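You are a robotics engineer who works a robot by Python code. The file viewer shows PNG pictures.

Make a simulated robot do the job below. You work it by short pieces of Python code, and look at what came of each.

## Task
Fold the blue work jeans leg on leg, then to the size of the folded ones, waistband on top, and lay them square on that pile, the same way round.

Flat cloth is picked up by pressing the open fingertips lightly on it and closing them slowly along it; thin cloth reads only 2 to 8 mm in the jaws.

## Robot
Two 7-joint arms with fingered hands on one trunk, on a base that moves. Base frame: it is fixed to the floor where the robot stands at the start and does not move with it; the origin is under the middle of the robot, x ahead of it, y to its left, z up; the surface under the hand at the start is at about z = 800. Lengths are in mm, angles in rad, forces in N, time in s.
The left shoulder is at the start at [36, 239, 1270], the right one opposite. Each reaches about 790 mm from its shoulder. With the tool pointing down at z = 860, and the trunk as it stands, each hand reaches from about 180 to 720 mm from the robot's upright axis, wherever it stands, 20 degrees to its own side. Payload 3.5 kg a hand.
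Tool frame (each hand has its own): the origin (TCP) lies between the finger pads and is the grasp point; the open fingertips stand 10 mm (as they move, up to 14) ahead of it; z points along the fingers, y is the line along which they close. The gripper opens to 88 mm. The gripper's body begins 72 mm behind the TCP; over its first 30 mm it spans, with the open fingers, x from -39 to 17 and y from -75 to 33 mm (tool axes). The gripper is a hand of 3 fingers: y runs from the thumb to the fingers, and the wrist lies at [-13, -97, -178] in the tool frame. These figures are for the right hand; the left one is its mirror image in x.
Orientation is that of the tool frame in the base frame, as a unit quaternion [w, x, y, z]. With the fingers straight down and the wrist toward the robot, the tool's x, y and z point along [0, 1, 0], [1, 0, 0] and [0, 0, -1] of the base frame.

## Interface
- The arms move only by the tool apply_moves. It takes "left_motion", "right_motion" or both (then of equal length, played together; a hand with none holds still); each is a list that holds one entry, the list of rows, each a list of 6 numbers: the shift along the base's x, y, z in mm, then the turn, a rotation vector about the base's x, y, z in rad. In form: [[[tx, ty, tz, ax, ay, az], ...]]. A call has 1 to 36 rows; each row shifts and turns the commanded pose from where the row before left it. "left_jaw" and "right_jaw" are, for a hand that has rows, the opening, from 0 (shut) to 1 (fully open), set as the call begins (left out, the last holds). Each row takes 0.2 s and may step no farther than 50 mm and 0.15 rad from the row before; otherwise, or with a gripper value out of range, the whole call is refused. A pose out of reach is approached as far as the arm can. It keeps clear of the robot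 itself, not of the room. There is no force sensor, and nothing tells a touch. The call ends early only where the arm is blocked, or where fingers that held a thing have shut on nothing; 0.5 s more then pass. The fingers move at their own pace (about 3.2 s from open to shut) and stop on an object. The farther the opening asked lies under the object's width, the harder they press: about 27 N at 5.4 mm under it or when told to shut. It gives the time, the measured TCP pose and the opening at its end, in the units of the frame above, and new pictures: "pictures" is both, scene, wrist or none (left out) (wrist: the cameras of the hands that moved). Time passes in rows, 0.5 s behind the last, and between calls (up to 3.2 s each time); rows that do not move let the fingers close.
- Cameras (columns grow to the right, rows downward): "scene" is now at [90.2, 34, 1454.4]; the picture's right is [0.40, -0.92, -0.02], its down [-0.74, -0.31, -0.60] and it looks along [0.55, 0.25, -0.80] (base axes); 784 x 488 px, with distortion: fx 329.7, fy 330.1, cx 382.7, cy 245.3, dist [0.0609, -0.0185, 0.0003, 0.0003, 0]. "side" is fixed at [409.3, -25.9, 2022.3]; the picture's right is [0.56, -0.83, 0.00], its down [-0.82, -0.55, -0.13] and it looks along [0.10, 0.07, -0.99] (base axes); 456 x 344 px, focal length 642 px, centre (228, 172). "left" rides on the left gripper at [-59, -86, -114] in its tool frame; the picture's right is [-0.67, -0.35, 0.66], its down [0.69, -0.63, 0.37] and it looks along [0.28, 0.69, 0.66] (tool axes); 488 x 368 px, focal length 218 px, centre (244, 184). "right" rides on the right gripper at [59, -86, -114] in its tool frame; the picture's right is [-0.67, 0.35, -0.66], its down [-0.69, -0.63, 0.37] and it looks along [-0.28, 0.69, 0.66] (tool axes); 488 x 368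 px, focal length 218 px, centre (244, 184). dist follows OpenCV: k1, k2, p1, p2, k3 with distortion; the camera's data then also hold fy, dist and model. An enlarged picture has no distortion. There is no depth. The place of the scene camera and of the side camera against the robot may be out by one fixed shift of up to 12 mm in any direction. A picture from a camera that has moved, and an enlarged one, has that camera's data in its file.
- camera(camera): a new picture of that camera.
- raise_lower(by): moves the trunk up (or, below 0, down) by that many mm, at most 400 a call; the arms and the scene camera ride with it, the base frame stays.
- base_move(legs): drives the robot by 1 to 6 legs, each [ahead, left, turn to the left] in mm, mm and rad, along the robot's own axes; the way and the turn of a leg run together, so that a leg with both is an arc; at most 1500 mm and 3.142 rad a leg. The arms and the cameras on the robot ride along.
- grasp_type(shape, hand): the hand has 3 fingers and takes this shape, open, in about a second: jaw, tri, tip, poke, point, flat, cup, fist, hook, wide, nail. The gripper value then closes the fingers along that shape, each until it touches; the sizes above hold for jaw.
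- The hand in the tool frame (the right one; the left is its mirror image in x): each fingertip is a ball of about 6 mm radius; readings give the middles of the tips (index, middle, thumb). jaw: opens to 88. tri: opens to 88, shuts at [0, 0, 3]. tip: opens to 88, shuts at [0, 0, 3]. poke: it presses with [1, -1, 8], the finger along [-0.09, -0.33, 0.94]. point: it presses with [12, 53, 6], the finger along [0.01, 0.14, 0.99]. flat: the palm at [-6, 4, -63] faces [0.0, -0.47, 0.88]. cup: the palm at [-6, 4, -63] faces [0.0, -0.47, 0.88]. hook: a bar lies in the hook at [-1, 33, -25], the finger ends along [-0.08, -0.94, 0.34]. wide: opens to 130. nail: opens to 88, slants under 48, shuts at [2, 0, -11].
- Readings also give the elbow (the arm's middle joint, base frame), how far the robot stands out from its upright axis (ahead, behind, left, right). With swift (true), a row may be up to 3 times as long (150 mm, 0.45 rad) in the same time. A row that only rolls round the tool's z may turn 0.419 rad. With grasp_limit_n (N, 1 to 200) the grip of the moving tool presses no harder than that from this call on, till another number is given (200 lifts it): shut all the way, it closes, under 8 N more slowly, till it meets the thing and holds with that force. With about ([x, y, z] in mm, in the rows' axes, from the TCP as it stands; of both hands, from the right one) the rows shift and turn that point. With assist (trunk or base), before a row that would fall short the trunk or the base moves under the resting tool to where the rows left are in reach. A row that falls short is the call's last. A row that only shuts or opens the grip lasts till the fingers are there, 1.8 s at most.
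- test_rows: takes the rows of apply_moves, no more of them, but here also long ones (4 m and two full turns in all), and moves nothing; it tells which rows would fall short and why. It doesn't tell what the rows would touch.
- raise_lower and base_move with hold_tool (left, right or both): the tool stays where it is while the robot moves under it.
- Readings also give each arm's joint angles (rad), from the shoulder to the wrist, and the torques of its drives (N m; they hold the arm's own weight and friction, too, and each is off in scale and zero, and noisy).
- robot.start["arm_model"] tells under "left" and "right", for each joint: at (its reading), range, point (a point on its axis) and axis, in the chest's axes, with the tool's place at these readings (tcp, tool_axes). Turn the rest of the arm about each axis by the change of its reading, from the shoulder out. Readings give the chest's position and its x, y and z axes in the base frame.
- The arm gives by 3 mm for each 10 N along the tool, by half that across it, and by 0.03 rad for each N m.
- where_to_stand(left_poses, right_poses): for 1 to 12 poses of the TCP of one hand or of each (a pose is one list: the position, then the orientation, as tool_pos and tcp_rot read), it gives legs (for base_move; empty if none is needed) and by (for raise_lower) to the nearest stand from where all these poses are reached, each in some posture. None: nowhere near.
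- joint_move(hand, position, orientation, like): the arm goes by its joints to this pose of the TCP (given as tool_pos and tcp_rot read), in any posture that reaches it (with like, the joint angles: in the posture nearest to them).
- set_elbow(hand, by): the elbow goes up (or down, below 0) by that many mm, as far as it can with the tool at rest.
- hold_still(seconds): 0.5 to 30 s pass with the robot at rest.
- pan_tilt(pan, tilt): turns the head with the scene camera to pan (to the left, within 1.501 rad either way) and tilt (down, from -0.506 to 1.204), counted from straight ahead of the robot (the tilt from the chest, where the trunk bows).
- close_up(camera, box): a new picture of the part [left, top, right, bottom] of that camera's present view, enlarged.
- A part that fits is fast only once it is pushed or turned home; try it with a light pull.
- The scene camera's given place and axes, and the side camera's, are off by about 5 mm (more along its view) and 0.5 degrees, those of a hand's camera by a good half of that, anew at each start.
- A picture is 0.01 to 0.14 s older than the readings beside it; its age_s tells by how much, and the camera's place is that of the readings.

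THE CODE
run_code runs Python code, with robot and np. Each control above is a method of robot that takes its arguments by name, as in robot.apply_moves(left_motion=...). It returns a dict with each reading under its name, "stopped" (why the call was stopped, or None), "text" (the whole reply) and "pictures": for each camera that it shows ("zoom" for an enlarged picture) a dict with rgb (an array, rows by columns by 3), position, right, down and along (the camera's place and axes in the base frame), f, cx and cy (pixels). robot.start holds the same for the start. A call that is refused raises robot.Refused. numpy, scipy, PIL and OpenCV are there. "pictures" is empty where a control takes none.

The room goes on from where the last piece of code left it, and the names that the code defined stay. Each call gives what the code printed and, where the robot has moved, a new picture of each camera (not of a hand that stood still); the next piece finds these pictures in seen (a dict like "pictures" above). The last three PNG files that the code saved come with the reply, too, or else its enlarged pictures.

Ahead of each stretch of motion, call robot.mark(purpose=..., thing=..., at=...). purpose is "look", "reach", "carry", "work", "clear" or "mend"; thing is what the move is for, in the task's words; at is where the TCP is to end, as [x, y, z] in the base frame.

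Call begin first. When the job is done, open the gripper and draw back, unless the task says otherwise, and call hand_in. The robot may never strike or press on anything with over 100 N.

Request:
begin()

```text
The code runs in /workdir/runs/start0.
time: 0.0
left_tool_pos: [497.6, 188.2, 1125.6]
left_tcp_rot: [-0.001, 0.707, 0.707, -0.001]
left_gripper_width: 87.8
left_shape: jaw
left_fingertips: [[-5.2, 49.0, 2.1], [8.8, 50.1, 3.2], [-0.8, -49.9, 1.6]]
left_joint angles: [0.824, 0.607, -0.298, 2.0, 1.515, -2.431, 1.639]
left_joint torques: [8.62, 5.01, 4.17, 1.2, -0.26, 0.01, 0.15]
left_elbow: [262.0, 370.0, 1117.0]
right_tool_pos: [409.9, -224.3, 1049.6]
right_tcp_rot: [-0.001, 0.707, 0.707, -0.001]
right_gripper_width: 87.5
right_shape: jaw
right_fingertips: [[5.7, 48.9, 1.8], [-9.2, 50.7, 2.5], [-0.8, -50.2, 0.9]]
right_joint angles: [0.401, 0.574, -0.18, 2.334, 1.365, -2.41, 1.534]
right_joint torques: [7.42, 3.38, 3.87, 2.22, -0.21, 0.07, 0.02]
right_elbow: [161.0, -389.0, 1037.0]
trunk travel left (down, up): [-339.0, 115.0]
robot x, y, heading: [-0.2, -0.1, -0.006]
stands out: [560.0, 230.0, 440.0, 460.0]
chest position: [-16.2, -0.1, 1264.4]
chest axes: [[0.9992, 0.0, -0.039], [0.0, 1.0, 0.0001], [0.039, -0.0001, 0.9992]]
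head pan, tilt: [0.408, 0.888]
at 0 s; pictures: scene, right, left, side
```

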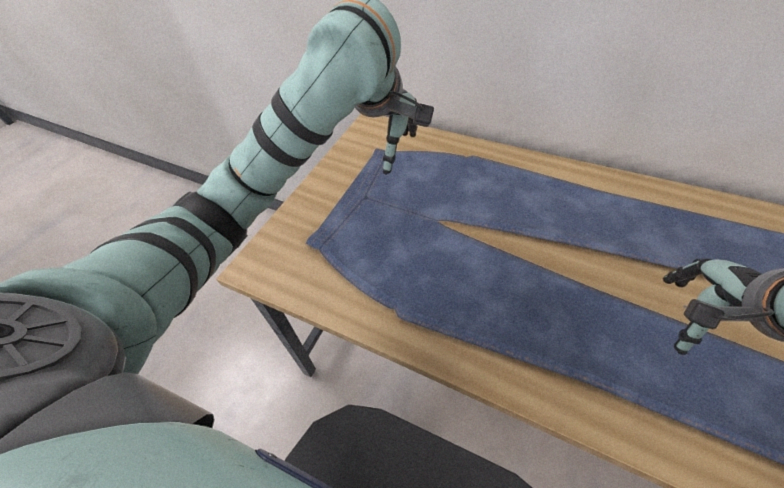

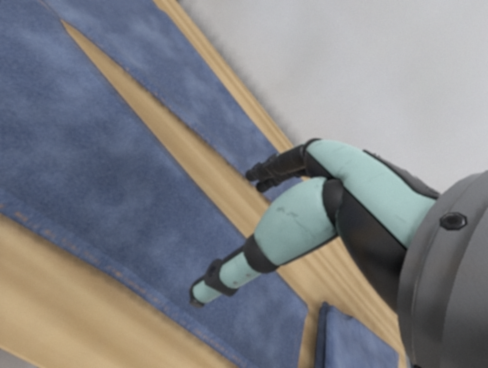

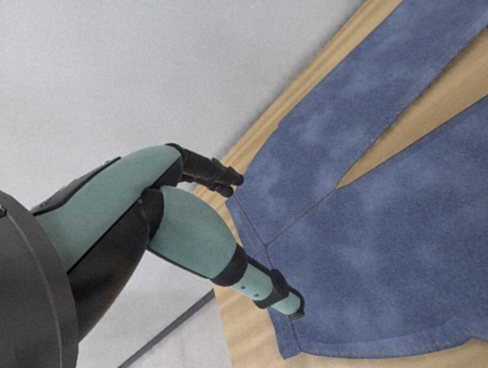

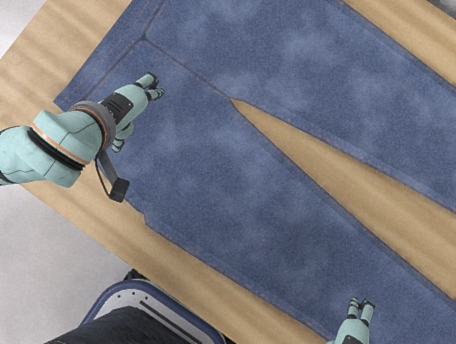

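```python
import numpy as np, cv2, json
from PIL import Image
print(robot.start.keys())
for k,v in robot.start['pictures'].items():
    print(k,{a:(b if a!='rgb' else b.shape) for a,b in v.items()})
P0=robot.start['pictures']
print(robot.start['arm_model'])
robot.mark(purpose="look",thing="pile of folded jeans",at=[410,-224,1050])
r=robot.pan_tilt(pan=-0.55,tilt=0.85)
print(r['text'])
P1=r['pictures']['scene']
```

```text
dict_keys(['stopped', 'text', 'time', 'left_tool_pos', 'left_tcp_rot', 'left_gripper_width', 'left_shape', 'left_fingertips', 'left_joint angles', 'left_joint torques', 'left_elbow', 'right_tool_pos', 'right_tcp_rot', 'right_gripper_width', 'right_shape', 'right_fingertips', 'right_joint angles', 'right_joint torques', 'right_elbow', 'trunk travel left (down, up)', 'robot x, y, heading', 'stands out', 'chest position', 'chest axes', 'head pan, tilt', 'pictures', 'arm_model'])
scene {'position': array([  90.2,   34. , 1454.4]), 'right': array([ 0.3974, -0.9175, -0.0156]), 'down': array([-0.7362, -0.3086, -0.6023]), 'along': array([ 0.5478,  0.2508, -0.7981]), 'f': 329.7, 'cx': 382.7, 'cy': 245.3, 'fy': 330.1, 'dist': array([ 0.0609, -0.0185,  0.0003,  0.0003,  0.    ]), 'model': 'radial', 'age_s': 0.032, 'rgb': (488, 784, 3)}
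right {'position': array([ 324.2, -165.9, 1163.8]), 'right': array([ 0.3497, -0.6698,  0.6551]), 'down': array([-0.6305, -0.6854, -0.3643]), 'along': array([ 0.693 , -0.2856, -0.6619]), 'f': 217.6, 'cx': 244.0, 'cy': 184.0, 'age_s': 0.025, 'rgb': (368, 488, 3)}
left {'position': array([ 412.9,  129.8, 1240.2]), 'right': array([-0.35  , -0.6699, -0.6549]), 'down': array([-0.6294,  0.6859, -0.3653]), 'along': array([ 0.6939,  0.2843, -0.6616]), 'f': 217.6, 'cx': 244.0, 'cy': 184.0, 'age_s': 0.03, 'rgb': (368, 488, 3)}
side {'position': array([ 409.3,  -25.9, 2022.3]), 'right': array([ 0.5575, -0.8302,  0.    ]), 'down': array([-0.8235, -0.553 , -0.1263]), 'along': array([ 0.1049,  0.0704, -0.992 ]), 'f': 641.9, 'cx': 228.0, 'cy': 172.0, 'age_s': 0.098, 'rgb': (344, 456, 3)}
{'left': {'at': [0.82432, 0.6065, -0.29775, 2.0005, 1.51582, -2.43194, 1.63939], 'range': [[-1.15192, 2.96706], [-0.40143, 2.56563], [-2.56563, 2.56563], [0.03491, 2.51327], [-2.86234, 2.86234], [-2.86234, 2.86234], [-3.00197, 3.00197]], 'point': [[37.2, 173.1, 1.1], [51.8, 238.6, 7.2], [115.2, 281.9, -40.5], [283.5, 369.8, -136.4], [343.1, 320.7, -79.5], [412.3, 201.1, 57.3], [447.2, 201.1, 14.7]], 'axis': [[0.0006, -0.9554, -0.2954], [0.6776, -0.2169, 0.7028], [-0.701, -0.4795, 0.5279], [0.014, -0.7493, -0.6621], [-0.3562, 0.615, -0.7035], [-0.9853, 0.0595, -0.1601], [-0.6333, 0.0003, 0.7739]], 'slides': [False, False, False, False, False, False, False], 'tcp': [516.3, 188.4, -116.5], 'tool_axes': [[0.0002, 1.0, -0.0002], [0.9992, -0.0002, 0.0401], [0.0401, -0.0002, -0.9992]]}, 'right': {'at': [0.4016, 0.57352, -0.17994, 2.3342, 1.3645, -2.40943, 1.53432], 'range': [[-1.15192, 2.96706], [-0.40143, 2.56563], [-2.56563, 2.56563], [0.03491, 2.51327], [-2.86234, 2.86234], [-2.86234, 2.86234], [-3.00197, 3.00197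]], 'point': [[37.2, -172.9, 1.1], [45.0, -239.8, 2.7], [79.2, -286.8, -66.5], [185.5, -388.7, -220.0], [249.0, -343.9, -163.8], [328.0, -236.7, -22.1], [362.8, -236.7, -64.7]], 'axis': [[-0.0006, -0.9553, 0.2956], [-0.9196, -0.1155, -0.3754], [0.378, -0.52, -0.766], [0.0597, -0.812, 0.5806], [0.4061, 0.5511, 0.729], [0.9866, -0.0314, 0.1602], [0.6327, 0.0, -0.7744]], 'slides': [False, False, False, False, False, False, False], 'tcp': [431.7, -224.1, -196.0], 'tool_axes': [[-0.0001, 1.0, -0.0001], [0.9992, 0.0001, 0.0393], [0.0393, -0.0001, -0.9992]]}}
time: 1.6
left_tool_pos: [498.0, 188.1, 1125.5]
left_tcp_rot: [-0.001, 0.707, 0.707, -0.001]
left_gripper_width: 87.8
left_shape: jaw
left_fingertips: [[-5.2, 49.0, 2.1], [8.8, 50.1, 3.2], [-0.8, -49.9, 1.6]]
left_joint angles: [0.826, 0.606, -0.298, 1.998, 1.515, -2.431, 1.639]
left_joint torques: [8.26, 5.14, 4.12, 1.32, -0.35, 0.01, 0.14]
left_elbow: [262.0, 370.0, 1117.0]
right_tool_pos: [410.0, -224.4, 1049.4]
right_tcp_rot: [-0.001, 0.707, 0.707, -0.001]
right_gripper_width: 87.8
right_shape: jaw
right_fingertips: [[5.7, 48.9, 1.8], [-9.2, 50.7, 2.5], [-0.8, -50.2, 0.9]]
right_joint angles: [0.401, 0.574, -0.18, 2.334, 1.365, -2.409, 1.534]
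right_joint torques: [7.33, 3.58, 4.09, 2.21, -0.21, 0.05, 0.02]
right_elbow: [161.0, -389.0, 1037.0]
trunk travel left (down, up): [-339.0, 115.0]
robot x, y, heading: [-0.2, -0.1, -0.006]
stands out: [560.0, 230.0, 440.0, 460.0]
chest position: [-16.1, -0.2, 1264.4]
chest axes: [[0.9992, 0.0, -0.039], [0.0, 1.0, 0.0001], [0.039, -0.0001, 0.9992]]
head pan, tilt: [-0.548, 0.848]
at 2 s; pictures: scene, side
```

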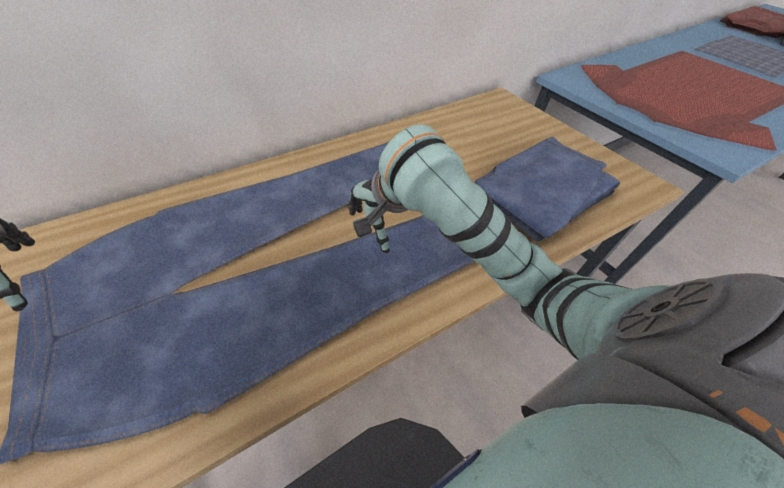

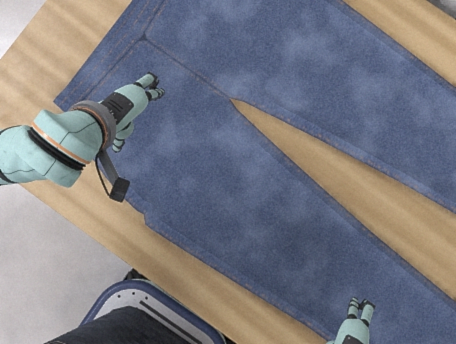

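```python
def proj(P,X):
    X=np.asarray(X,float); d=X-P['position']
    x=d@P['right']; y=d@P['down']; z=d@P['along']
    x=x/z;y=y/z
    if P.get('dist') is not None and 'dist' in P:
        k1,k2,p1,p2,k3=P['dist']; r2=x*x+y*y
        g=1+k1*r2+k2*r2**2+k3*r2**3
        x,y=x*g+2*p1*x*y+p2*(r2+2*x*x), y*g+p1*(r2+2*y*y)+2*p2*x*y
        bad=(r2>2.6)|(z<=0)
    else: bad=z<=0
    u=P['cx']+P['f']*x; v=P['cy']+P.get('fy',P['f'])*y
    u=np.where(bad,-1e4,u); v=np.where(bad,-1e4,v)
    return np.stack([u,v],-1)
def ray(P,u,v):
    K=np.array([[P['f'],0,P['cx']],[0,P.get('fy',P['f']),P['cy']],[0,0,1]])
    D=P['dist'] if P.get('dist') is not None else np.zeros(5)
    x,y=cv2.undistortPoints(np.array([[[u,v]]],float),K,np.array(D,float))[0,0]
    d=x*P['right']+y*P['down']+P['along']
    return d/np.linalg.norm(d)
def hit(P,u,v,z=800):
    d=ray(P,u,v); return P['position']+d*(z-P['position'][2])/d[2]
def tri(obs):
    A=np.zeros((3,3));b=np.zeros(3)
    for P,u,v in obs:
        d=ray(P,u,v);M=np.eye(3)-np.outer(d,d);A+=M;b+=M@P['position']
    X=np.linalg.solve(A,b)
    return X,[float(np.linalg.norm(np.cross(X-P['position'],ray(P,u,v)))) for P,u,v in obs]
def ortho(P,name=None,z=800,xr=(150,1050),yr=(-1200,700),s=0.75,grid=100):
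    # picture: up=+x, right=-y
    H=int((xr[1]-xr[0])*s);W=int((yr[1]-yr[0])*s)
    xs=xr[1]-(np.arange(H)+.5)/s; ys=yr[1]-(np.arange(W)+.5)/s
    X=np.stack([xs[:,None]+0*ys[None],ys[None]+0*xs[:,None],np.full((H,W),z)],-1)
    uv=proj(P,X).astype(np.float32)
    im=cv2.remap(np.ascontiguousarray(P['rgb']),uv[...,0],uv[...,1],cv2.INTER_CUBIC)
    if grid:
        o=im.copy()
        for x in range(int(np.ceil(xr[0]/grid))*grid,xr[1],grid):
            r=int((xr[1]-x)*s);cv2.line(o,(0,r),(W,r),(255,255,255),1);cv2.putText(im,str(x),(2,r-2),0,.4,(255,255,0),1);cv2.putText(o,str(x),(2,r-2),0,.4,(255,255,0),1)
        for y in range(int(np.ceil(yr[0]/grid))*grid,yr[1],grid):
            c=int((yr[1]-y)*s);cv2.line(o,(c,0),(c,H),(255,255,255),1);cv2.putText(im,str(y),(c+2,12),0,.4,(255,255,0),1);cv2.putText(o,str(y),(c+2,12),0,.4,(255,255,0),1)
        im=cv2.addWeighted(im,.75,o,.25,0)
    if name: Image.fromarray(im).save(name)
    return im
ortho(P0['scene'],'a.png');ortho(P1,'b.png')
z=robot.close_up(camera='scene',box=[470,110,650,250]); Z1=z['pictures']['zoom']
Image.fromarray(Z1['rgb']).save('c.png')
print({a:(b if a!='rgb' else b.shape) for a,b in Z1.items()})
```

```text
{'position': array([  87.1,  -46.4, 1458. ]), 'right': array([-0.5207, -0.8535,  0.0202]), 'down': array([-0.6658,  0.3911, -0.6354]), 'along': array([ 0.5344, -0.3443, -0.7719]), 'f': 1166.4, 'cx': -219.0, 'cy': 471.8, 'age_s': 0.034, 'rgb': (488, 784, 3)}
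at 2 s; pictures: a.png, b.png, c.png
```

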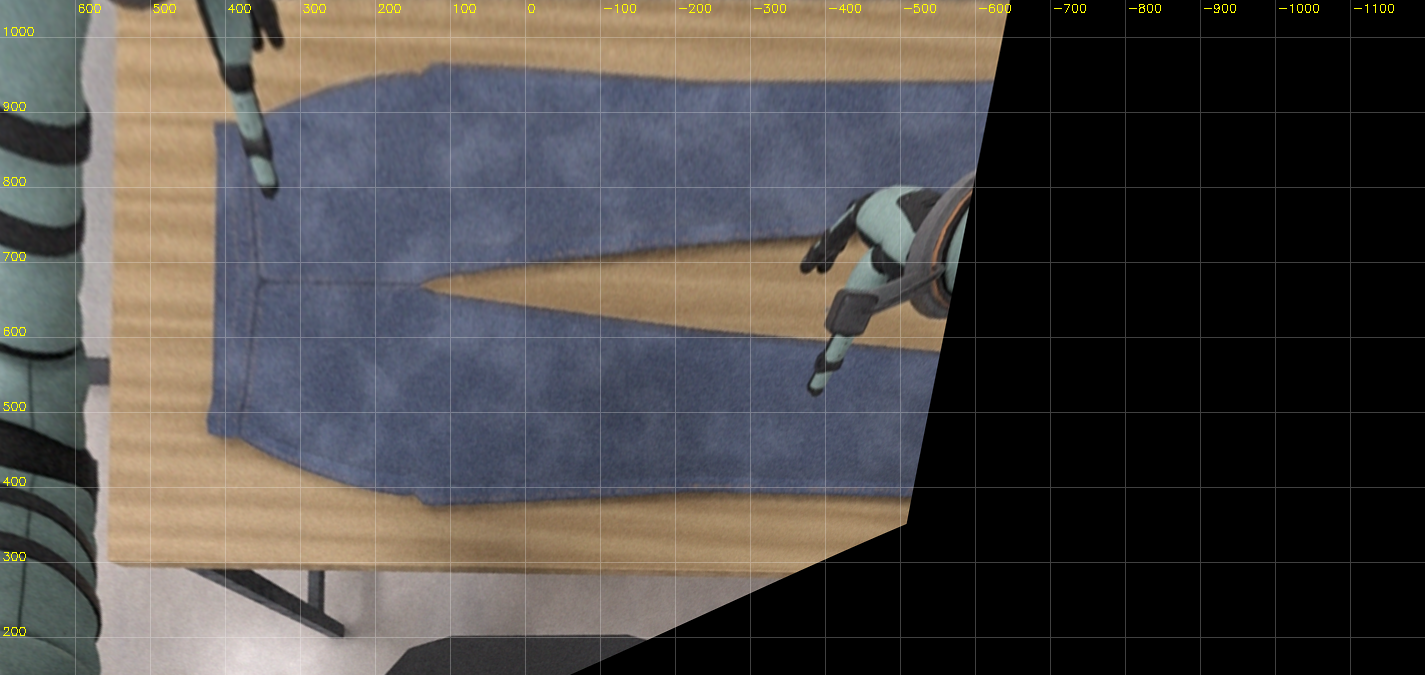

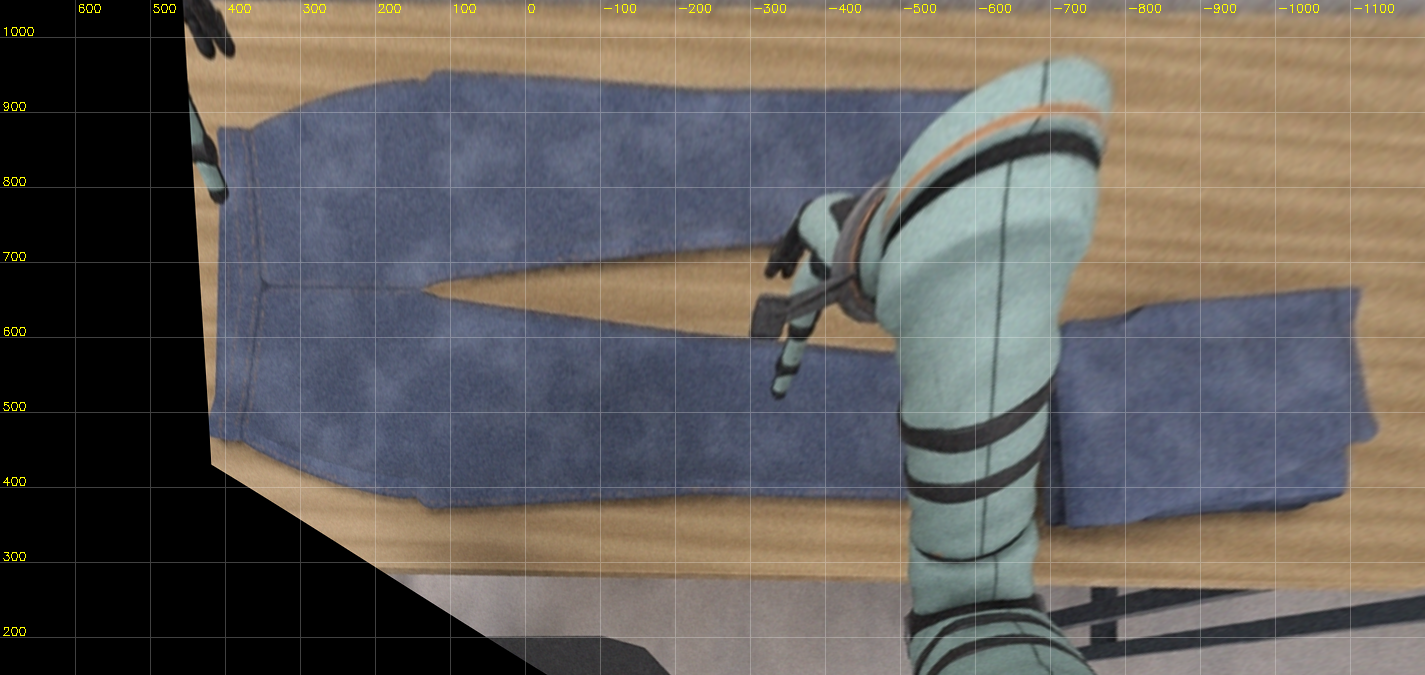

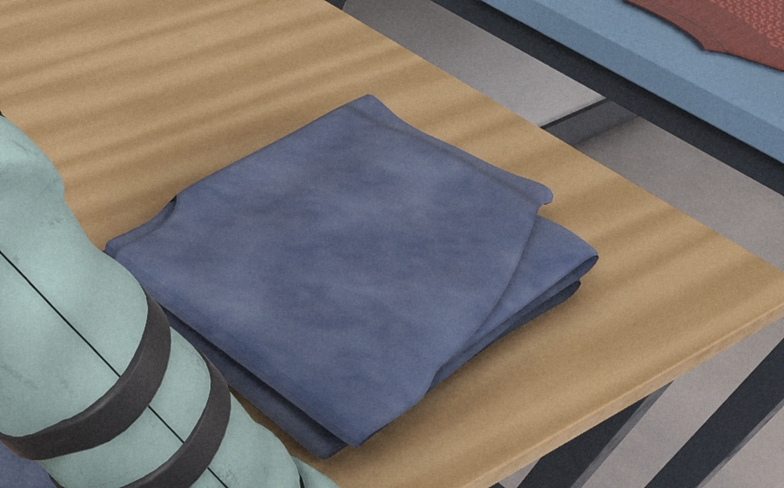

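```python
def cu(cam,box,name=None):
    z=robot.close_up(camera=cam,box=box)['pictures']['zoom']
    if name: Image.fromarray(z['rgb']).save(name)
    return z
Z2=cu('scene',[530,135,640,205],'a.png')
Z3=cu('scene',[490,180,600,250],'b.png')
Z4=cu('right',[220,230,420,368],'c.png')
```

```text
at 2 s; pictures: a.png, b.png, c.png
```

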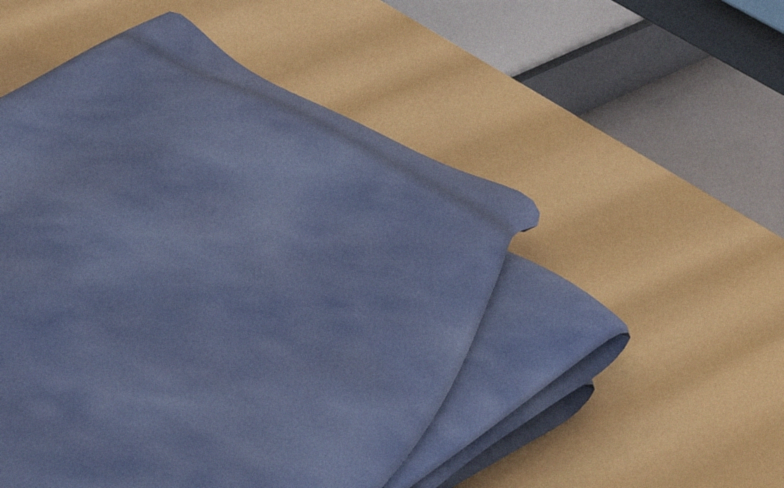

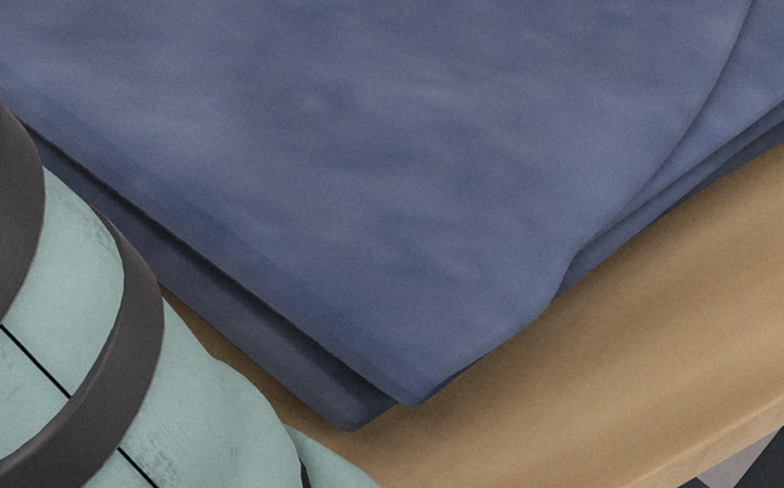

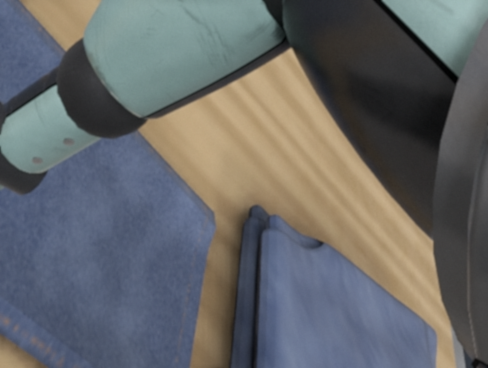

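```python
from scipy.spatial.transform import Rotation as Rot
Z5=cu('side',[0,230,260,344],'a.png')
Z6=cu('side',[30,0,260,170],'b.png')
Z7=cu('scene',[220,330,620,488],'c.png')
R0=np.array([[0,1,0],[1,0,0],[0,0,-1.]]).T
def quat(R):
    q=Rot.from_matrix(R).as_quat(); return [float(q[3]),float(q[0]),float(q[1]),float(q[2])]
def Rq(q): return Rot.from_quat([q[1],q[2],q[3],q[0]]).as_matrix()
def Rz(d): return Rot.from_euler('z',d,degrees=True).as_matrix()
def Ry(d): return Rot.from_euler('y',d,degrees=True).as_matrix()
def Rx(d): return Rot.from_euler('x',d,degrees=True).as_matrix()
def pose(p,R): return [float(a) for a in p]+quat(R)
for tilt in (0,-20,-40):
  for yaw in (0,):
    r=robot.where_to_stand(left_poses=[pose([870,370,803],Ry(tilt)@R0),pose([480,370,830],Ry(-40)@R0)],right_poses=[pose([915,-590,803],Ry(tilt)@R0),pose([410,-590,830],Ry(-40)@R0)])
    print(tilt,r['text'])
```

```text
0 legs: [[225.0, -150.0, 0.0]]
by: -200.0
-20 legs: [[225.0, -150.0, 0.0]]
by: -200.0
-40 legs: [[225.0, -150.0, 0.0]]
by: -200.0
at 2 s; pictures: scene, side, a.png, b.png, c.png
```

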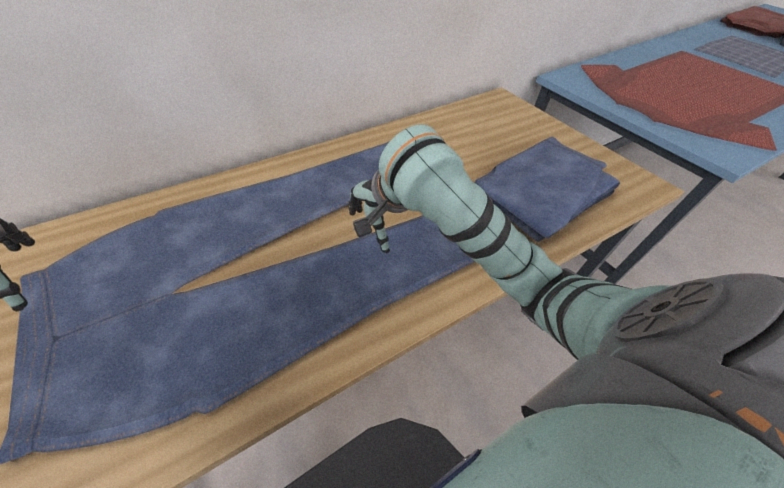

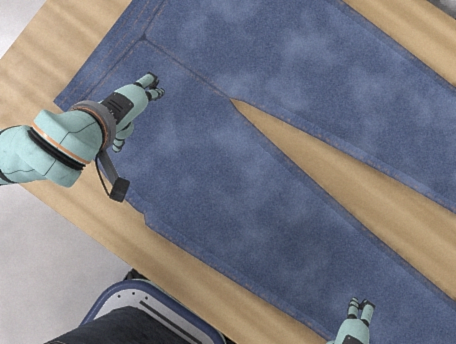

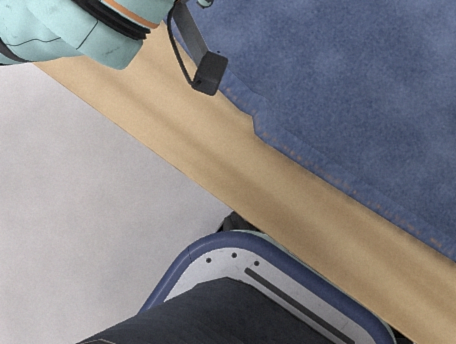

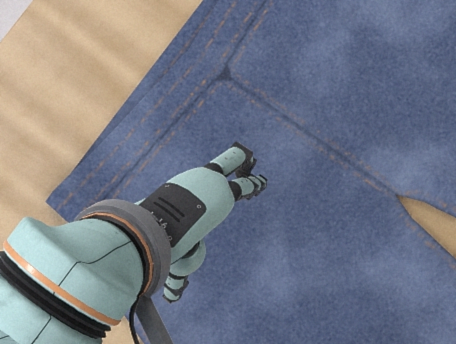

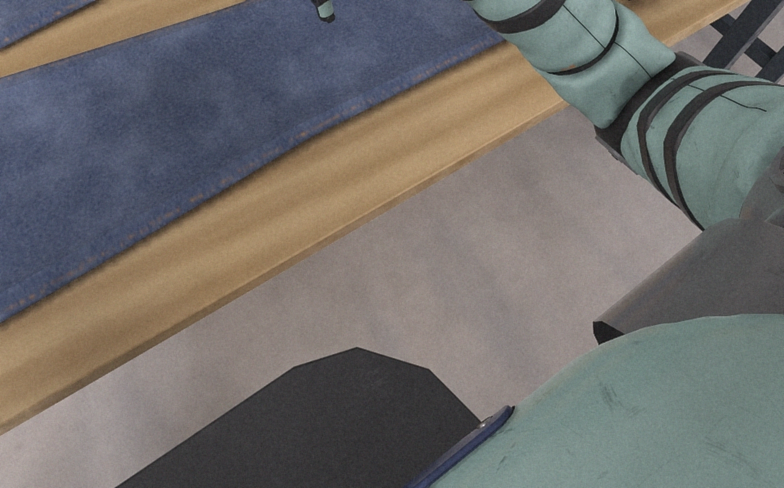

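```python
S=P0['side'];A=P0['scene']
print('crotch',tri([(S,231,98),(A,438,221),(P1,174,292)]))
print('yoke',tri([(S,145,37),(A,366,198),(P1,55,337)]))
print('waist near',tri([(S,54,101),(A,306,242)]))
print('hipnotch',tri([(S,145,225),(A,399,319),(P1,208,413)]))
print('dark corner',tri([(Z5,228,277),(A,348,405)]))
print('dark corner R',tri([(Z7,357,348),(A,522,483)]))
for z in (200,300,400,600,800,1000):
    print(z,hit(Z5,228,277,z).round(),hit(A,348,405,z).round(),hit(A,380,409,z).round(),'rim',hit(Z5,300,258,z).round(),hit(Z5,240,230,z).round(),hit(Z5,175,260,z).round(),hit(Z7,505,407,z).round(),hit(A,262,451,z).round())
print(hit(Z5,100,113),hit(Z5,380,325))
im=Image.fromarray(A['rgb']).crop((200,370,560,488)).resize((1440,472),Image.LANCZOS);im.save('a.png')
Z8=cu('side',[60,255,250,344],'b.png')
```

```text
crotch (array([661.91509461, 135.34837026, 804.73023188]), [1.116442850265213, 2.2636464369084246, 2.8859995199488937])
yoke (array([669.37503348, 345.67873713, 803.45707282]), [0.33175510929800023, 0.7401130771505701, 0.4209417324130021])
waist near (array([464.99874765, 413.03945784, 815.77997952]), [0.9926604513575978, 0.9926604513575074])
hipnotch (array([367.87477292, 129.29460879, 809.32721841]), [4.732076543764811, 1.4318876577360307, 4.0237266378332475])
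dark corner (array([204.47997591, 118.85431093, 755.10635335]), [45.32350330689252, 45.3235033068925])
dark corner R (array([ 206.54360699, -177.36995148,  694.10057143]), [5.99106506903793, 5.991065069037939])
200 [137. 121. 200.] [270. 264. 200.] [302. 157. 200.] rim [226.  42. 200.] [209. 147. 200.] [112. 206. 200.] [  73. -424.  200.] [ 46. 457. 200.]
300 [152. 113. 300.] [256. 246. 300.] [285. 147. 300.] rim [236.  39. 300.] [220. 138. 300.] [129. 193. 300.] [  74. -394.  300.] [ 49. 424. 300.]
400 [167. 105. 400.] [241. 227. 400.] [268. 138. 400.] rim [246.  35. 400.] [231. 128. 400.] [145. 180. 400.] [  75. -364.  400.] [ 53. 390. 400.]
600 [197.  88. 600.] [213. 191. 600.] [234. 118. 600.] rim [266.  27. 600.] [253. 109. 600.] [177. 155. 600.] [  78. -304.  600.] [ 60. 322. 600.]
800 [227.  72. 800.] [184. 154. 800.] [201.  98. 800.] rim [286.  20. 800.] [275.  90. 800.] [210. 130. 800.] [  80. -244.  800.] [ 67. 255. 800.]
1000 [ 257.   56. 1000.] [ 155.  117. 1000.] [ 167.   79. 1000.] rim [ 306.   12. 1000.] [ 297.   71. 1000.] [ 243.  104. 1000.] [  82. -184. 1000.] [  74.  187. 1000.]
[292.77368333 288.04150614 800.        ] [275.87953145 -90.1233784  800.        ]
at 2 s; pictures: a.png, b.png
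```

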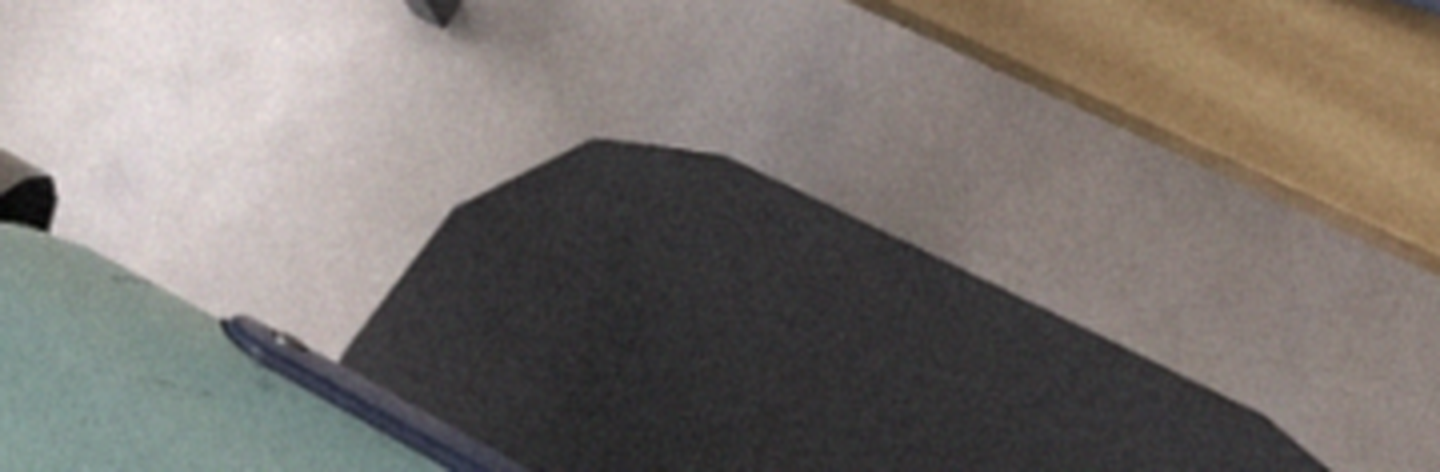

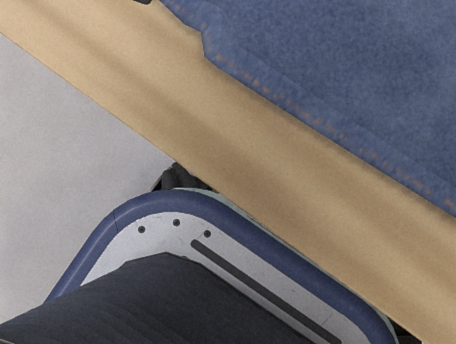

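```python
for x in (700,750,800,850,900):
  for tilt in (0,-30,-55):
    r=robot.where_to_stand(right_poses=[pose([x,-480,803],Ry(tilt)@R0)])
    print(x,tilt,r['text'].replace('\n',' '))
r=robot.test_rows(right_motion=[[[400,-256,-246,0,-0.5,0]]]);print(r['text'])
r=robot.test_rows(right_motion=[[[340,-256,-246,0,-0.5,0]]]);print(r['text'])
```

```text
700 0 legs: [[75.0, -75.0, 0.0]] by: -200.0
700 -30 legs: [] by: -300.0
700 -55 legs: [] by: -300.0
750 0 legs: [[75.0, -75.0, 0.0]] by: -300.0
750 -30 legs: [[75.0, -75.0, 0.0]] by: -200.0
750 -55 legs: [[75.0, -75.0, 0.0]] by: -200.0
800 0 legs: [[225.0, 0.0, 0.0]] by: -200.0
800 -30 legs: [[75.0, -75.0, 0.0]] by: -300.0
800 -55 legs: [[75.0, 0.0, 0.0]] by: -300.0
850 0 legs: [[225.0, -75.0, 0.0]] by: -200.0
850 -30 legs: [[150.0, -150.0, 0.0]] by: -200.0
850 -55 legs: [[75.0, -75.0, 0.0]] by: -300.0
900 0 legs: [[150.0, -225.0, 0.0], [0.0, 0.0, 0.524]] by: -200.0
900 -30 legs: [[225.0, -75.0, 0.0]] by: -200.0
900 -55 legs: [[225.0, -75.0, 0.0]] by: -200.0
right hand would fall short: row 1 (row 1: the arm is stretched; short by 163.0 mm and 0.157 rad; the last pose is in reach with the trunk moved by -300.0 mm; with assist the robot looks for a place from which the rows are in reach)
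right fingertips at the last pose, as now bent (base frame): [[853.0, -475.0, 827.0], [854.0, -489.0, 826.0], [765.0, -480.0, 780.0]]
right hand would fall short: row 1 (row 1: the arm is stretched; short by 117.0 mm and 0.122 rad; the last pose is in reach with the trunk moved by -250.0 mm; with assist the robot looks for a place from which the rows are in reach)
right fingertips at the last pose, as now bent (base frame): [[793.0, -475.0, 827.0], [794.0, -489.0, 826.0], [705.0, -480.0, 780.0]]
at 2 s; pictures: scene, side
```

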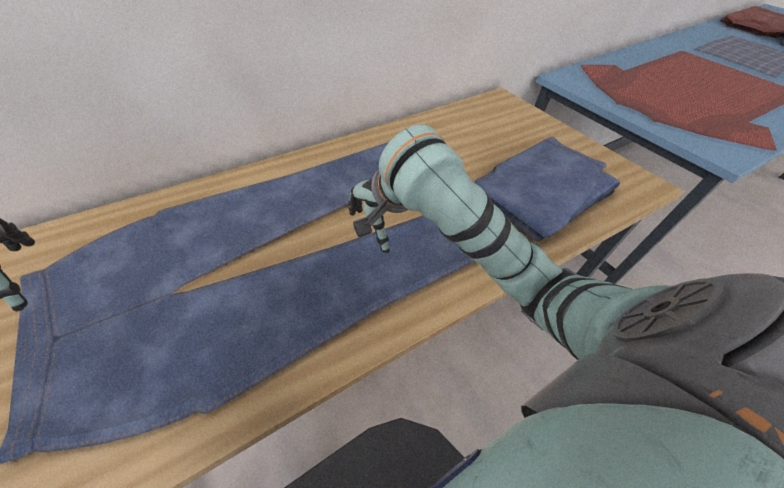

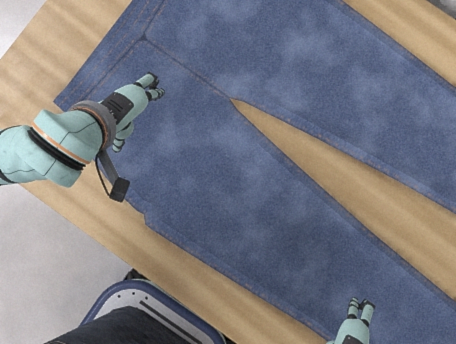

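```python
import re
st=r0=robot.start
cur={'left':(np.array(st['left_tool_pos']),Rq(st['left_tcp_rot'])),'right':(np.array(st['right_tool_pos']),Rq(st['right_tcp_rot']))}
def row_to(h,p,R):
    p0,Rc=cur[h]
    return list(map(float,np.r_[np.array(p)-p0,Rot.from_matrix(R@Rc.T).as_rotvec()]))
def reach(h,p,R):
    t=robot.test_rows(**{h+'_motion':[[row_to(h,p,R)]]})['text'].split('\n')[0]
    return t
for name,R in [('vert0',R0),('vert-30',Rz(-30)@R0),('yaw90 t30',Ry(-30)@Rz(-90)@R0),('yaw90 t45',Ry(-45)@Rz(-90)@R0),('yaw60 t30',Rz(30)@Ry(-30)@Rz(-90)@R0),('t15',Rz(-20)@Ry(-15)@R0)]:
    for x in (760,800,840):
        t=reach('right',[x,-460,803],R)
        print(name,x,t[t.find('('):][:260])
```

```text
vert0 760 (row 1: the arm is stretched; short by 142.0 mm and 0.0 rad; the last pose is in reach with the trunk moved by -250.0 mm; with assist the robot looks for a place from which the rows are in reach)
vert0 800 (row 1: the arm is stretched; short by 177.0 mm and 0.0 rad; the last pose is in reach with the trunk moved by -300.0 mm; with assist the robot looks for a place from which the rows are in reach)
vert0 840 (row 1: the arm is stretched; short by 211.0 mm and 0.0 rad; no clear posture reaches the last pose from here; it does with the base 100.0 mm ahead and 0.0 to the left and the trunk moved by -300.0; with assist the robot looks for a place from which the rows a
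vert-30 760 (row 1: the arm is stretched; short by 134.0 mm and 0.14 rad; the last pose is in reach with the trunk moved by -300.0 mm; with assist the robot looks for a place from which the rows are in reach)
vert-30 800 (row 1: the arm is stretched; short by 170.0 mm and 0.175 rad; the last pose is in reach with the trunk moved by -300.0 mm; with assist the robot looks for a place from which the rows are in reach)
vert-30 840 (row 1: the arm is stretched; short by 205.0 mm and 0.192 rad; no clear posture reaches the last pose from here; it does with the base 100.0 mm ahead and 0.0 to the left and the trunk moved by -300.0; with assist the robot looks for a place from which the rows
yaw90 t30 760 (row 1: the arm is stretched; short by 116.0 mm and 0.384 rad; the last pose is in reach with the trunk moved by -250.0 mm; with assist the robot looks for a place from which the rows are in reach)
yaw90 t30 800 (row 1: the arm is stretched; short by 150.0 mm and 0.489 rad; the last pose is in reach with the trunk moved by -250.0 mm; with assist the robot looks for a place from which the rows are in reach)
yaw90 t30 840 (row 1: the arm is stretched; short by 185.0 mm and 0.559 rad; the last pose is in reach with the trunk moved by -300.0 mm; with assist the robot looks for a place from which the rows are in reach)
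yaw90 t45 760 (row 1: the arm is stretched; short by 103.0 mm and 0.349 rad; the last pose is in reach with the trunk moved by -200.0 mm; with assist the robot looks for a place from which the rows are in reach)
yaw90 t45 800 (row 1: the arm is stretched; short by 137.0 mm and 0.454 rad; the last pose is in reach with the trunk moved by -300.0 mm; with assist the robot looks for a place from which the rows are in reach)
yaw90 t45 840 (row 1: the arm is stretched; short by 171.0 mm and 0.541 rad; the last pose is in reach with the trunk moved by -250.0 mm; with assist the robot looks for a place from which the rows are in reach)
yaw60 t30 760 (row 1: the arm is stretched; short by 111.0 mm and 0.262 rad; the last pose is in reach with the trunk moved by -250.0 mm; with assist the robot looks for a place from which the rows are in reach)
yaw60 t30 800 (row 1: the arm is stretched; short by 147.0 mm and 0.332 rad; the last pose is in reach with the trunk moved by -300.0 mm; with assist the robot looks for a place from which the rows are in reach)
yaw60 t30 840 (row 1: the arm is stretched; short by 183.0 mm and 0.384 rad; the last pose is in reach with the trunk moved by -300.0 mm; with assist the robot looks for a place from which the rows are in reach)
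t15 760 (row 1: the arm is stretched; short by 112.0 mm and 0.105 rad; the last pose is in reach with the trunk moved by -250.0 mm; with assist the robot looks for a place from which the rows are in reach)
t15 800 (row 1: the arm is stretched; short by 148.0 mm and 0.122 rad; the last pose is in reach with the trunk moved by -300.0 mm; with assist the robot looks for a place from which the rows are in reach)
t15 840 (row 1: the arm is stretched; short by 185.0 mm and 0.157 rad; the last pose is in reach with the trunk moved by -300.0 mm; with assist the robot looks for a place from which the rows are in reach)
at 2 s; pictures: scene, side
```

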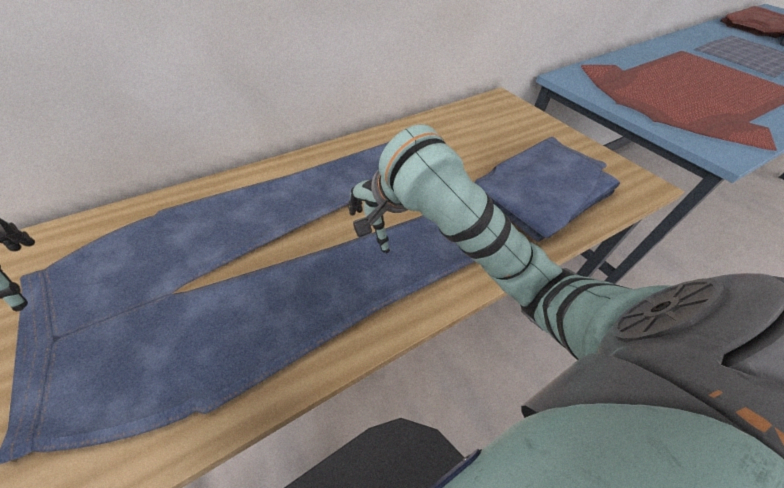

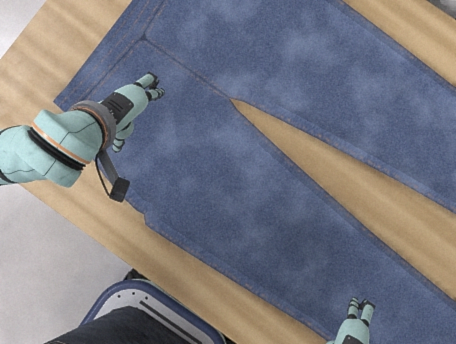

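```python
from scipy.optimize import least_squares
AM=robot.start['arm_model']
def fk(h,q,chest):
    m=AM[h];R=np.eye(3);t=np.zeros(3);pts=[]
    for i in range(7):
        p=np.array(m['point'][i]);a=np.array(m['axis'][i]);a=a/np.linalg.norm(a)
        pts.append(R@p+t)
        Ri=Rot.from_rotvec(a*(q[i]-m['at'][i])).as_matrix()
        t=t+R@(p-Ri@p);R=R@Ri
    tcp=R@np.array(m['tcp'])+t;Rt=R@np.array(m['tool_axes']).T
    cp,cR=chest
    return cR@tcp+cp,cR@Rt,np.array(pts)@cR.T+cp
def chest_of(r): return np.array(r['chest position']),np.array(r['chest axes']).T
for h in ('left','right'):
    p,R,pts=fk(h,st[h+'_joint angles'],chest_of(st));print(p.round(),R.round(2),pts.round())
def ik(h,p,R,chest,q0,w=0.5):
    lo,hi=np.array(AM[h]['range']).T
    def f(q):
        pp,RR,_=fk(h,q,chest)
        return np.r_[pp-p,200*Rot.from_matrix(RR@R.T).as_rotvec(),w*(q-q0)]
    s=least_squares(f,np.clip(q0,lo+.031,hi-.031),bounds=(lo+.03,hi-.03))
    e=f(s.x);return s.x,np.linalg.norm(e[:3]),np.linalg.norm(e[3:6])/200
last=r0
def upd(r):
    global last
    last=r
    for h in ('left','right'):
        cur[h]=(np.array(r[h+'_tool_pos']),Rq(r[h+'_tcp_rot']))
def show(r):
    print('t',r['time'],'stopped',r['stopped'],'base',r['robot x, y, heading'],'chest',r['chest position'],np.round(r['chest axes'][0],3),'travel',r['trunk travel left (down, up)'],'out',r['stands out'])
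    for h in ('left','right'):
        R=Rq(r[h+'_tcp_rot'])
        print(h,r[h+'_tool_pos'],'z',R[:,2].round(2),'y',R[:,1].round(2),'w',r[h+'_gripper_width'],'elb',r[h+'_elbow'],'q',r[h+'_joint angles'],'tq',r[h+'_joint torques'])
    for l in r['text'].split('\n'):
        if not re.match(r'(time|left_|right_|trunk travel|robot x|stands out|chest |head pan)',l): print('>>',l)
for p in ([540,480,1230],[540,480,1250],[500,500,1250]):
    print(reach('left',p,Rz(20)@R0));print(reach('right',[p[0],-p[1],p[2]],Rz(-20)@R0))
    q,e1,e2=ik('left',np.array(p),Rz(20)@R0,chest_of(st),np.array(st['left_joint angles']));print(q.round(2),e1,e2,fk('left',q,chest_of(st))[2][3].round())
```

```text
[ 495.  189. 1128.] [[-0.  1.  0.]
 [ 1.  0.  0.]
 [ 0.  0. -1.]] [[  21.  173. 1264.]
 [  36.  239. 1270.]
 [  97.  282. 1219.]
 [ 262.  370. 1117.]
 [ 324.  321. 1172.]
 [ 398.  201. 1305.]
 [ 431.  201. 1261.]]
[ 407. -224. 1051.] [[-0.  1. -0.]
 [ 1.  0. -0.]
 [-0. -0. -1.]] [[  21. -173. 1264.]
 [  29. -240. 1265.]
 [  60. -287. 1195.]
 [ 160. -389. 1037.]
 [ 226. -344. 1091.]
 [ 311. -237. 1229.]
 [ 344. -237. 1185.]]
every row is in reach
every row is in reach
[ 0.92  0.98  0.09  1.42  1.47 -2.26  1.11] 0.0016715375547931577 5.831196598541643e-06 [ 238.  455. 1208.]
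every row is in reach
every row is in reach
[ 0.98  0.99  0.08  1.39  1.51 -2.31  1.13] 0.0017063129589217998 5.86767016076172e-06 [ 244.  453. 1222.]
every row is in reach
every row is in reach
[ 0.87  1.02  0.22  1.51  1.63 -2.44  1.2 ] 0.0011354261308146828 5.441923177025313e-06 [ 222.  469. 1207.]
at 2 s; pictures: scene, side
```

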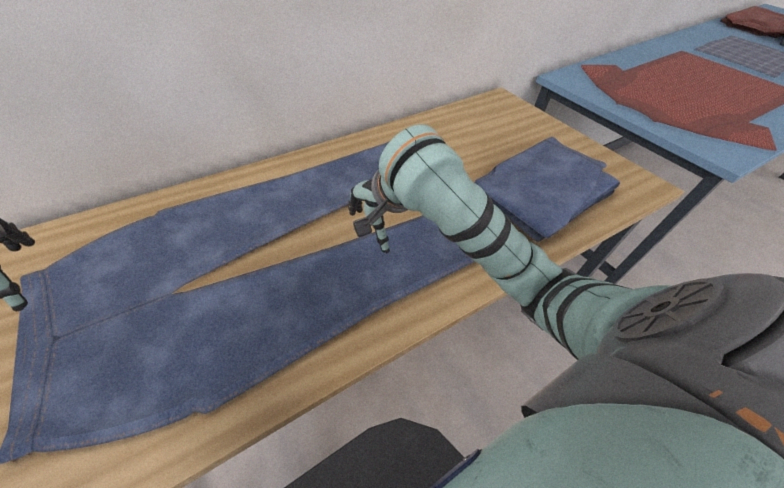

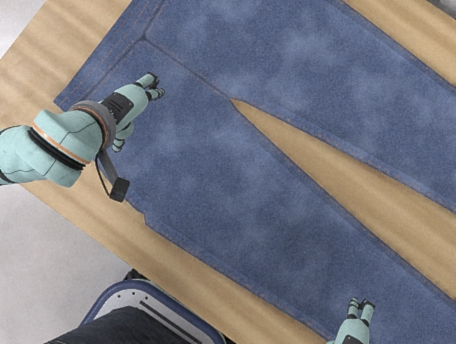

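```python
from scipy.spatial.transform import Slerp
from scipy.interpolate import PchipInterpolator
cmd={h:(cur[h][0].copy(),R0.copy()) for h in cur}
def seg(a,b,n,ease=True):
    (p0,Ra),(p1,Rb)=a,b
    p0=np.array(p0,float);p1=np.array(p1,float)
    rv=Rot.from_matrix(Rb@Ra.T).as_rotvec();out=[]
    for i in range(1,n+1):
        s=i/n
        if ease: s=0.5*s+0.5*(3*s*s-2*s**3)
        out.append((p0+(p1-p0)*s,Rot.from_rotvec(rv*s).as_matrix()@Ra))
    return out
def spline(start,keys):
    # keys: (row index, p, R)
    ts=[0]+[k[0] for k in keys];ps=[start[0]]+[k[1] for k in keys];Rs=[start[1]]+[k[2] for k in keys]
    f=PchipInterpolator(ts,np.array(ps,float));sl=Slerp(ts,Rot.from_matrix(np.array(Rs)))
    return [(f(t),sl(t).as_matrix()) for t in range(1,ts[-1]+1)]
def rows_of(start,poses):
    rows=[];p,R=start
    for p1,R1 in poses:
        rows.append([float(a) for a in np.r_[np.array(p1)-p,Rot.from_matrix(R1@R.T).as_rotvec()]]);p,R=np.array(p1,float),R1
    return rows
def chk(rows):
    a=np.array(rows);return round(float(np.linalg.norm(a[:,:3],axis=1).max()),1),round(float(np.linalg.norm(a[:,3:],axis=1).max()),3),len(rows)
def test(**kw):
    args={h+'_motion':[rows_of(cmd[h],v)] for h,v in kw.items()}
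    print({k:chk(v[0]) for k,v in args.items()})
    print(robot.test_rows(**args)['text'])
def play(left=None,right=None,quiet=False,**kw):
    args={}
    for h,v in (('left',left),('right',right)):
        if v is not None: args[h+'_motion']=[rows_of(cmd[h],v)]
    r=robot.apply_moves(**args,**kw);upd(r)
    for h,v in (('left',left),('right',right)):
        if v is not None:
            cmd[h]=(np.array(v[-1][0],float),v[-1][1])
            print(h,'err',(cur[h][0]-cmd[h][0]).round(1),'rot',Rot.from_matrix(cur[h][1]@cmd[h][1].T).as_rotvec().round(3),'w',r[h+'_gripper_width'])
    if not quiet or r['stopped']: show(r)
    return r
def sync():
    for h in cur: cmd[h]=(cur[h][0].copy(),cur[h][1].copy())
L=seg(cmd['left'],([590,470,1020],R0),9);Rr=seg(cmd['right'],([590,-470,1020],R0),9)
test(left=L,right=Rr)
robot.mark(purpose="reach",thing="far leg of the blue work jeans",at=[590,-470,1020])
r=play(L,Rr,left_jaw=0.6,right_jaw=0.6)
```

```text
{'left_motion': (43.6, 0.0, 9), 'right_motion': (42.4, 0.0, 9)}
every row is in reach
left fingertips at the last pose, as now bent (base frame): [[638.0, 465.0, 1020.0], [639.0, 479.0, 1019.0], [539.0, 470.0, 1021.0]]
right fingertips at the last pose, as now bent (base frame): [[638.0, -465.0, 1019.0], [639.0, -479.0, 1018.0], [539.0, -470.0, 1021.0]]
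left err [-0.8 -0.3  1.8] rot [0.    0.003 0.   ] w 54.5
right err [-0.1  0.4  0.7] rot [0.    0.003 0.   ] w 53.8
t 4.6 stopped None base [-0.2, -0.1, -0.006] chest [-15.4, -0.0, 1264.1] [ 0.999  0.    -0.04 ] travel [-339.0, 115.0] out [650.0, 230.0, 540.0, 540.0]
left [589.2, 469.7, 1021.8] z [-0.  0. -1.] y [ 1.  0. -0.] w 54.5 elb [219.0, 427.0, 1121.0] q [0.682, 0.77, 0.079, 1.176, 1.189, -1.546, 0.321] tq [8.79, 10.76, 2.96, 2.61, 0.11, 0.4, 0.15]
right [589.9, -469.6, 1020.7] z [-0.  0. -1.] y [ 1.  0. -0.] w 53.8 elb [223.0, -419.0, 1116.0] q [0.689, 0.731, 0.133, 1.169, 1.15, -1.576, 0.3] tq [10.92, 7.7, 3.81, 3.89, 0.03, 0.49, 0.06]
>> left joints allow a turn about the tool's z of: [0.698, -1.745]
>> right joints allow a turn about the tool's z of: [1.745, -0.698]
at 5 s; pictures: scene, right, left, side
```

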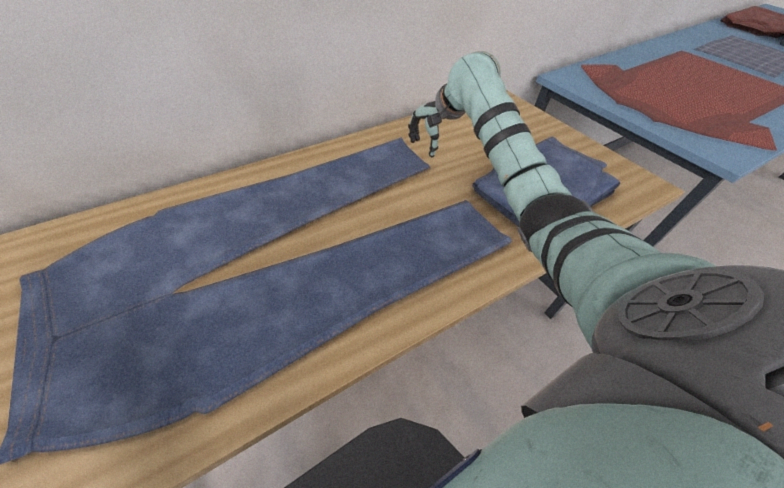

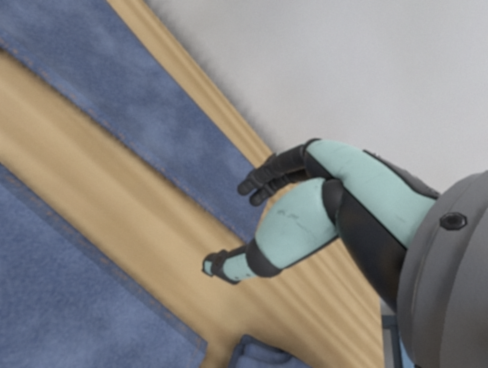

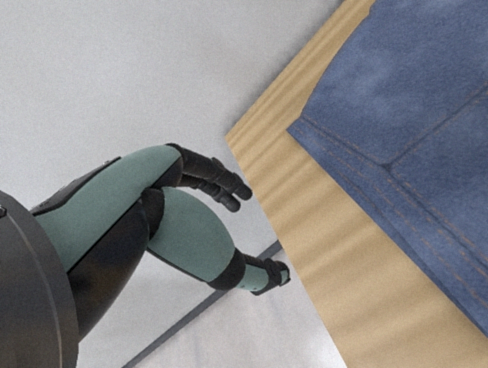

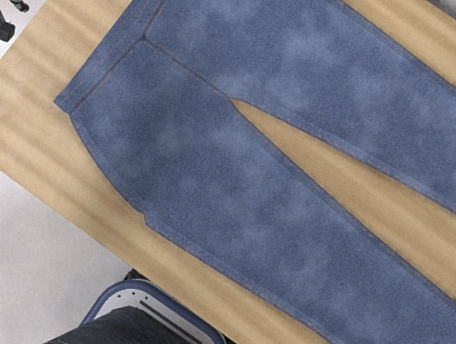

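```python
P2=dict(seen)
ortho(P2['scene'],'a.png',z=805,xr=(250,1050),yr=(-800,500),s=1.1)
Zh=cu('scene',[380,125,540,260],'b.png')
ortho(P2['side'],'c.png',z=805,xr=(250,1050),yr=(-800,500),s=1.1)
sc=P2['scene']
for n,(u,v) in dict(farout=(401,139),farin=(431,167),nearin=(467,201),nearout=(511,241),waistfar=(21,276)).items(): print(n,hit(sc,u,v,805).round())
print('waist far',tri([(P2['left'],286,129),(sc,21,276),(A,376,149)]))
print('yoke',tri([(P2['left'],387,167),(sc,55,337),(S,145,37)]))
print('near in',tri([(P2['right'],208,342),(sc,467,201),(Z4,215,214)]))
```

```text
farout [ 914. -640.  805.]
farin [ 736. -638.  805.]
nearin [ 557. -634.  805.]
nearout [ 383. -632.  805.]
waistfar [872. 404. 805.]
waist far (array([869.26237047, 403.26199369, 810.43110146]), [2.2246490472244194, 2.527302895165212, 1.7634956912801965])
yoke (array([668.35740766, 345.28767196, 802.29989916]), [2.387461257881134, 1.2107472630931542, 1.2767200491221693])
near in (array([ 561.22207928, -631.47741196,  801.83238441]), [3.1940405019643987, 4.835109208083245, 2.761029812070409])
at 5 s; pictures: a.png, b.png, c.png
```

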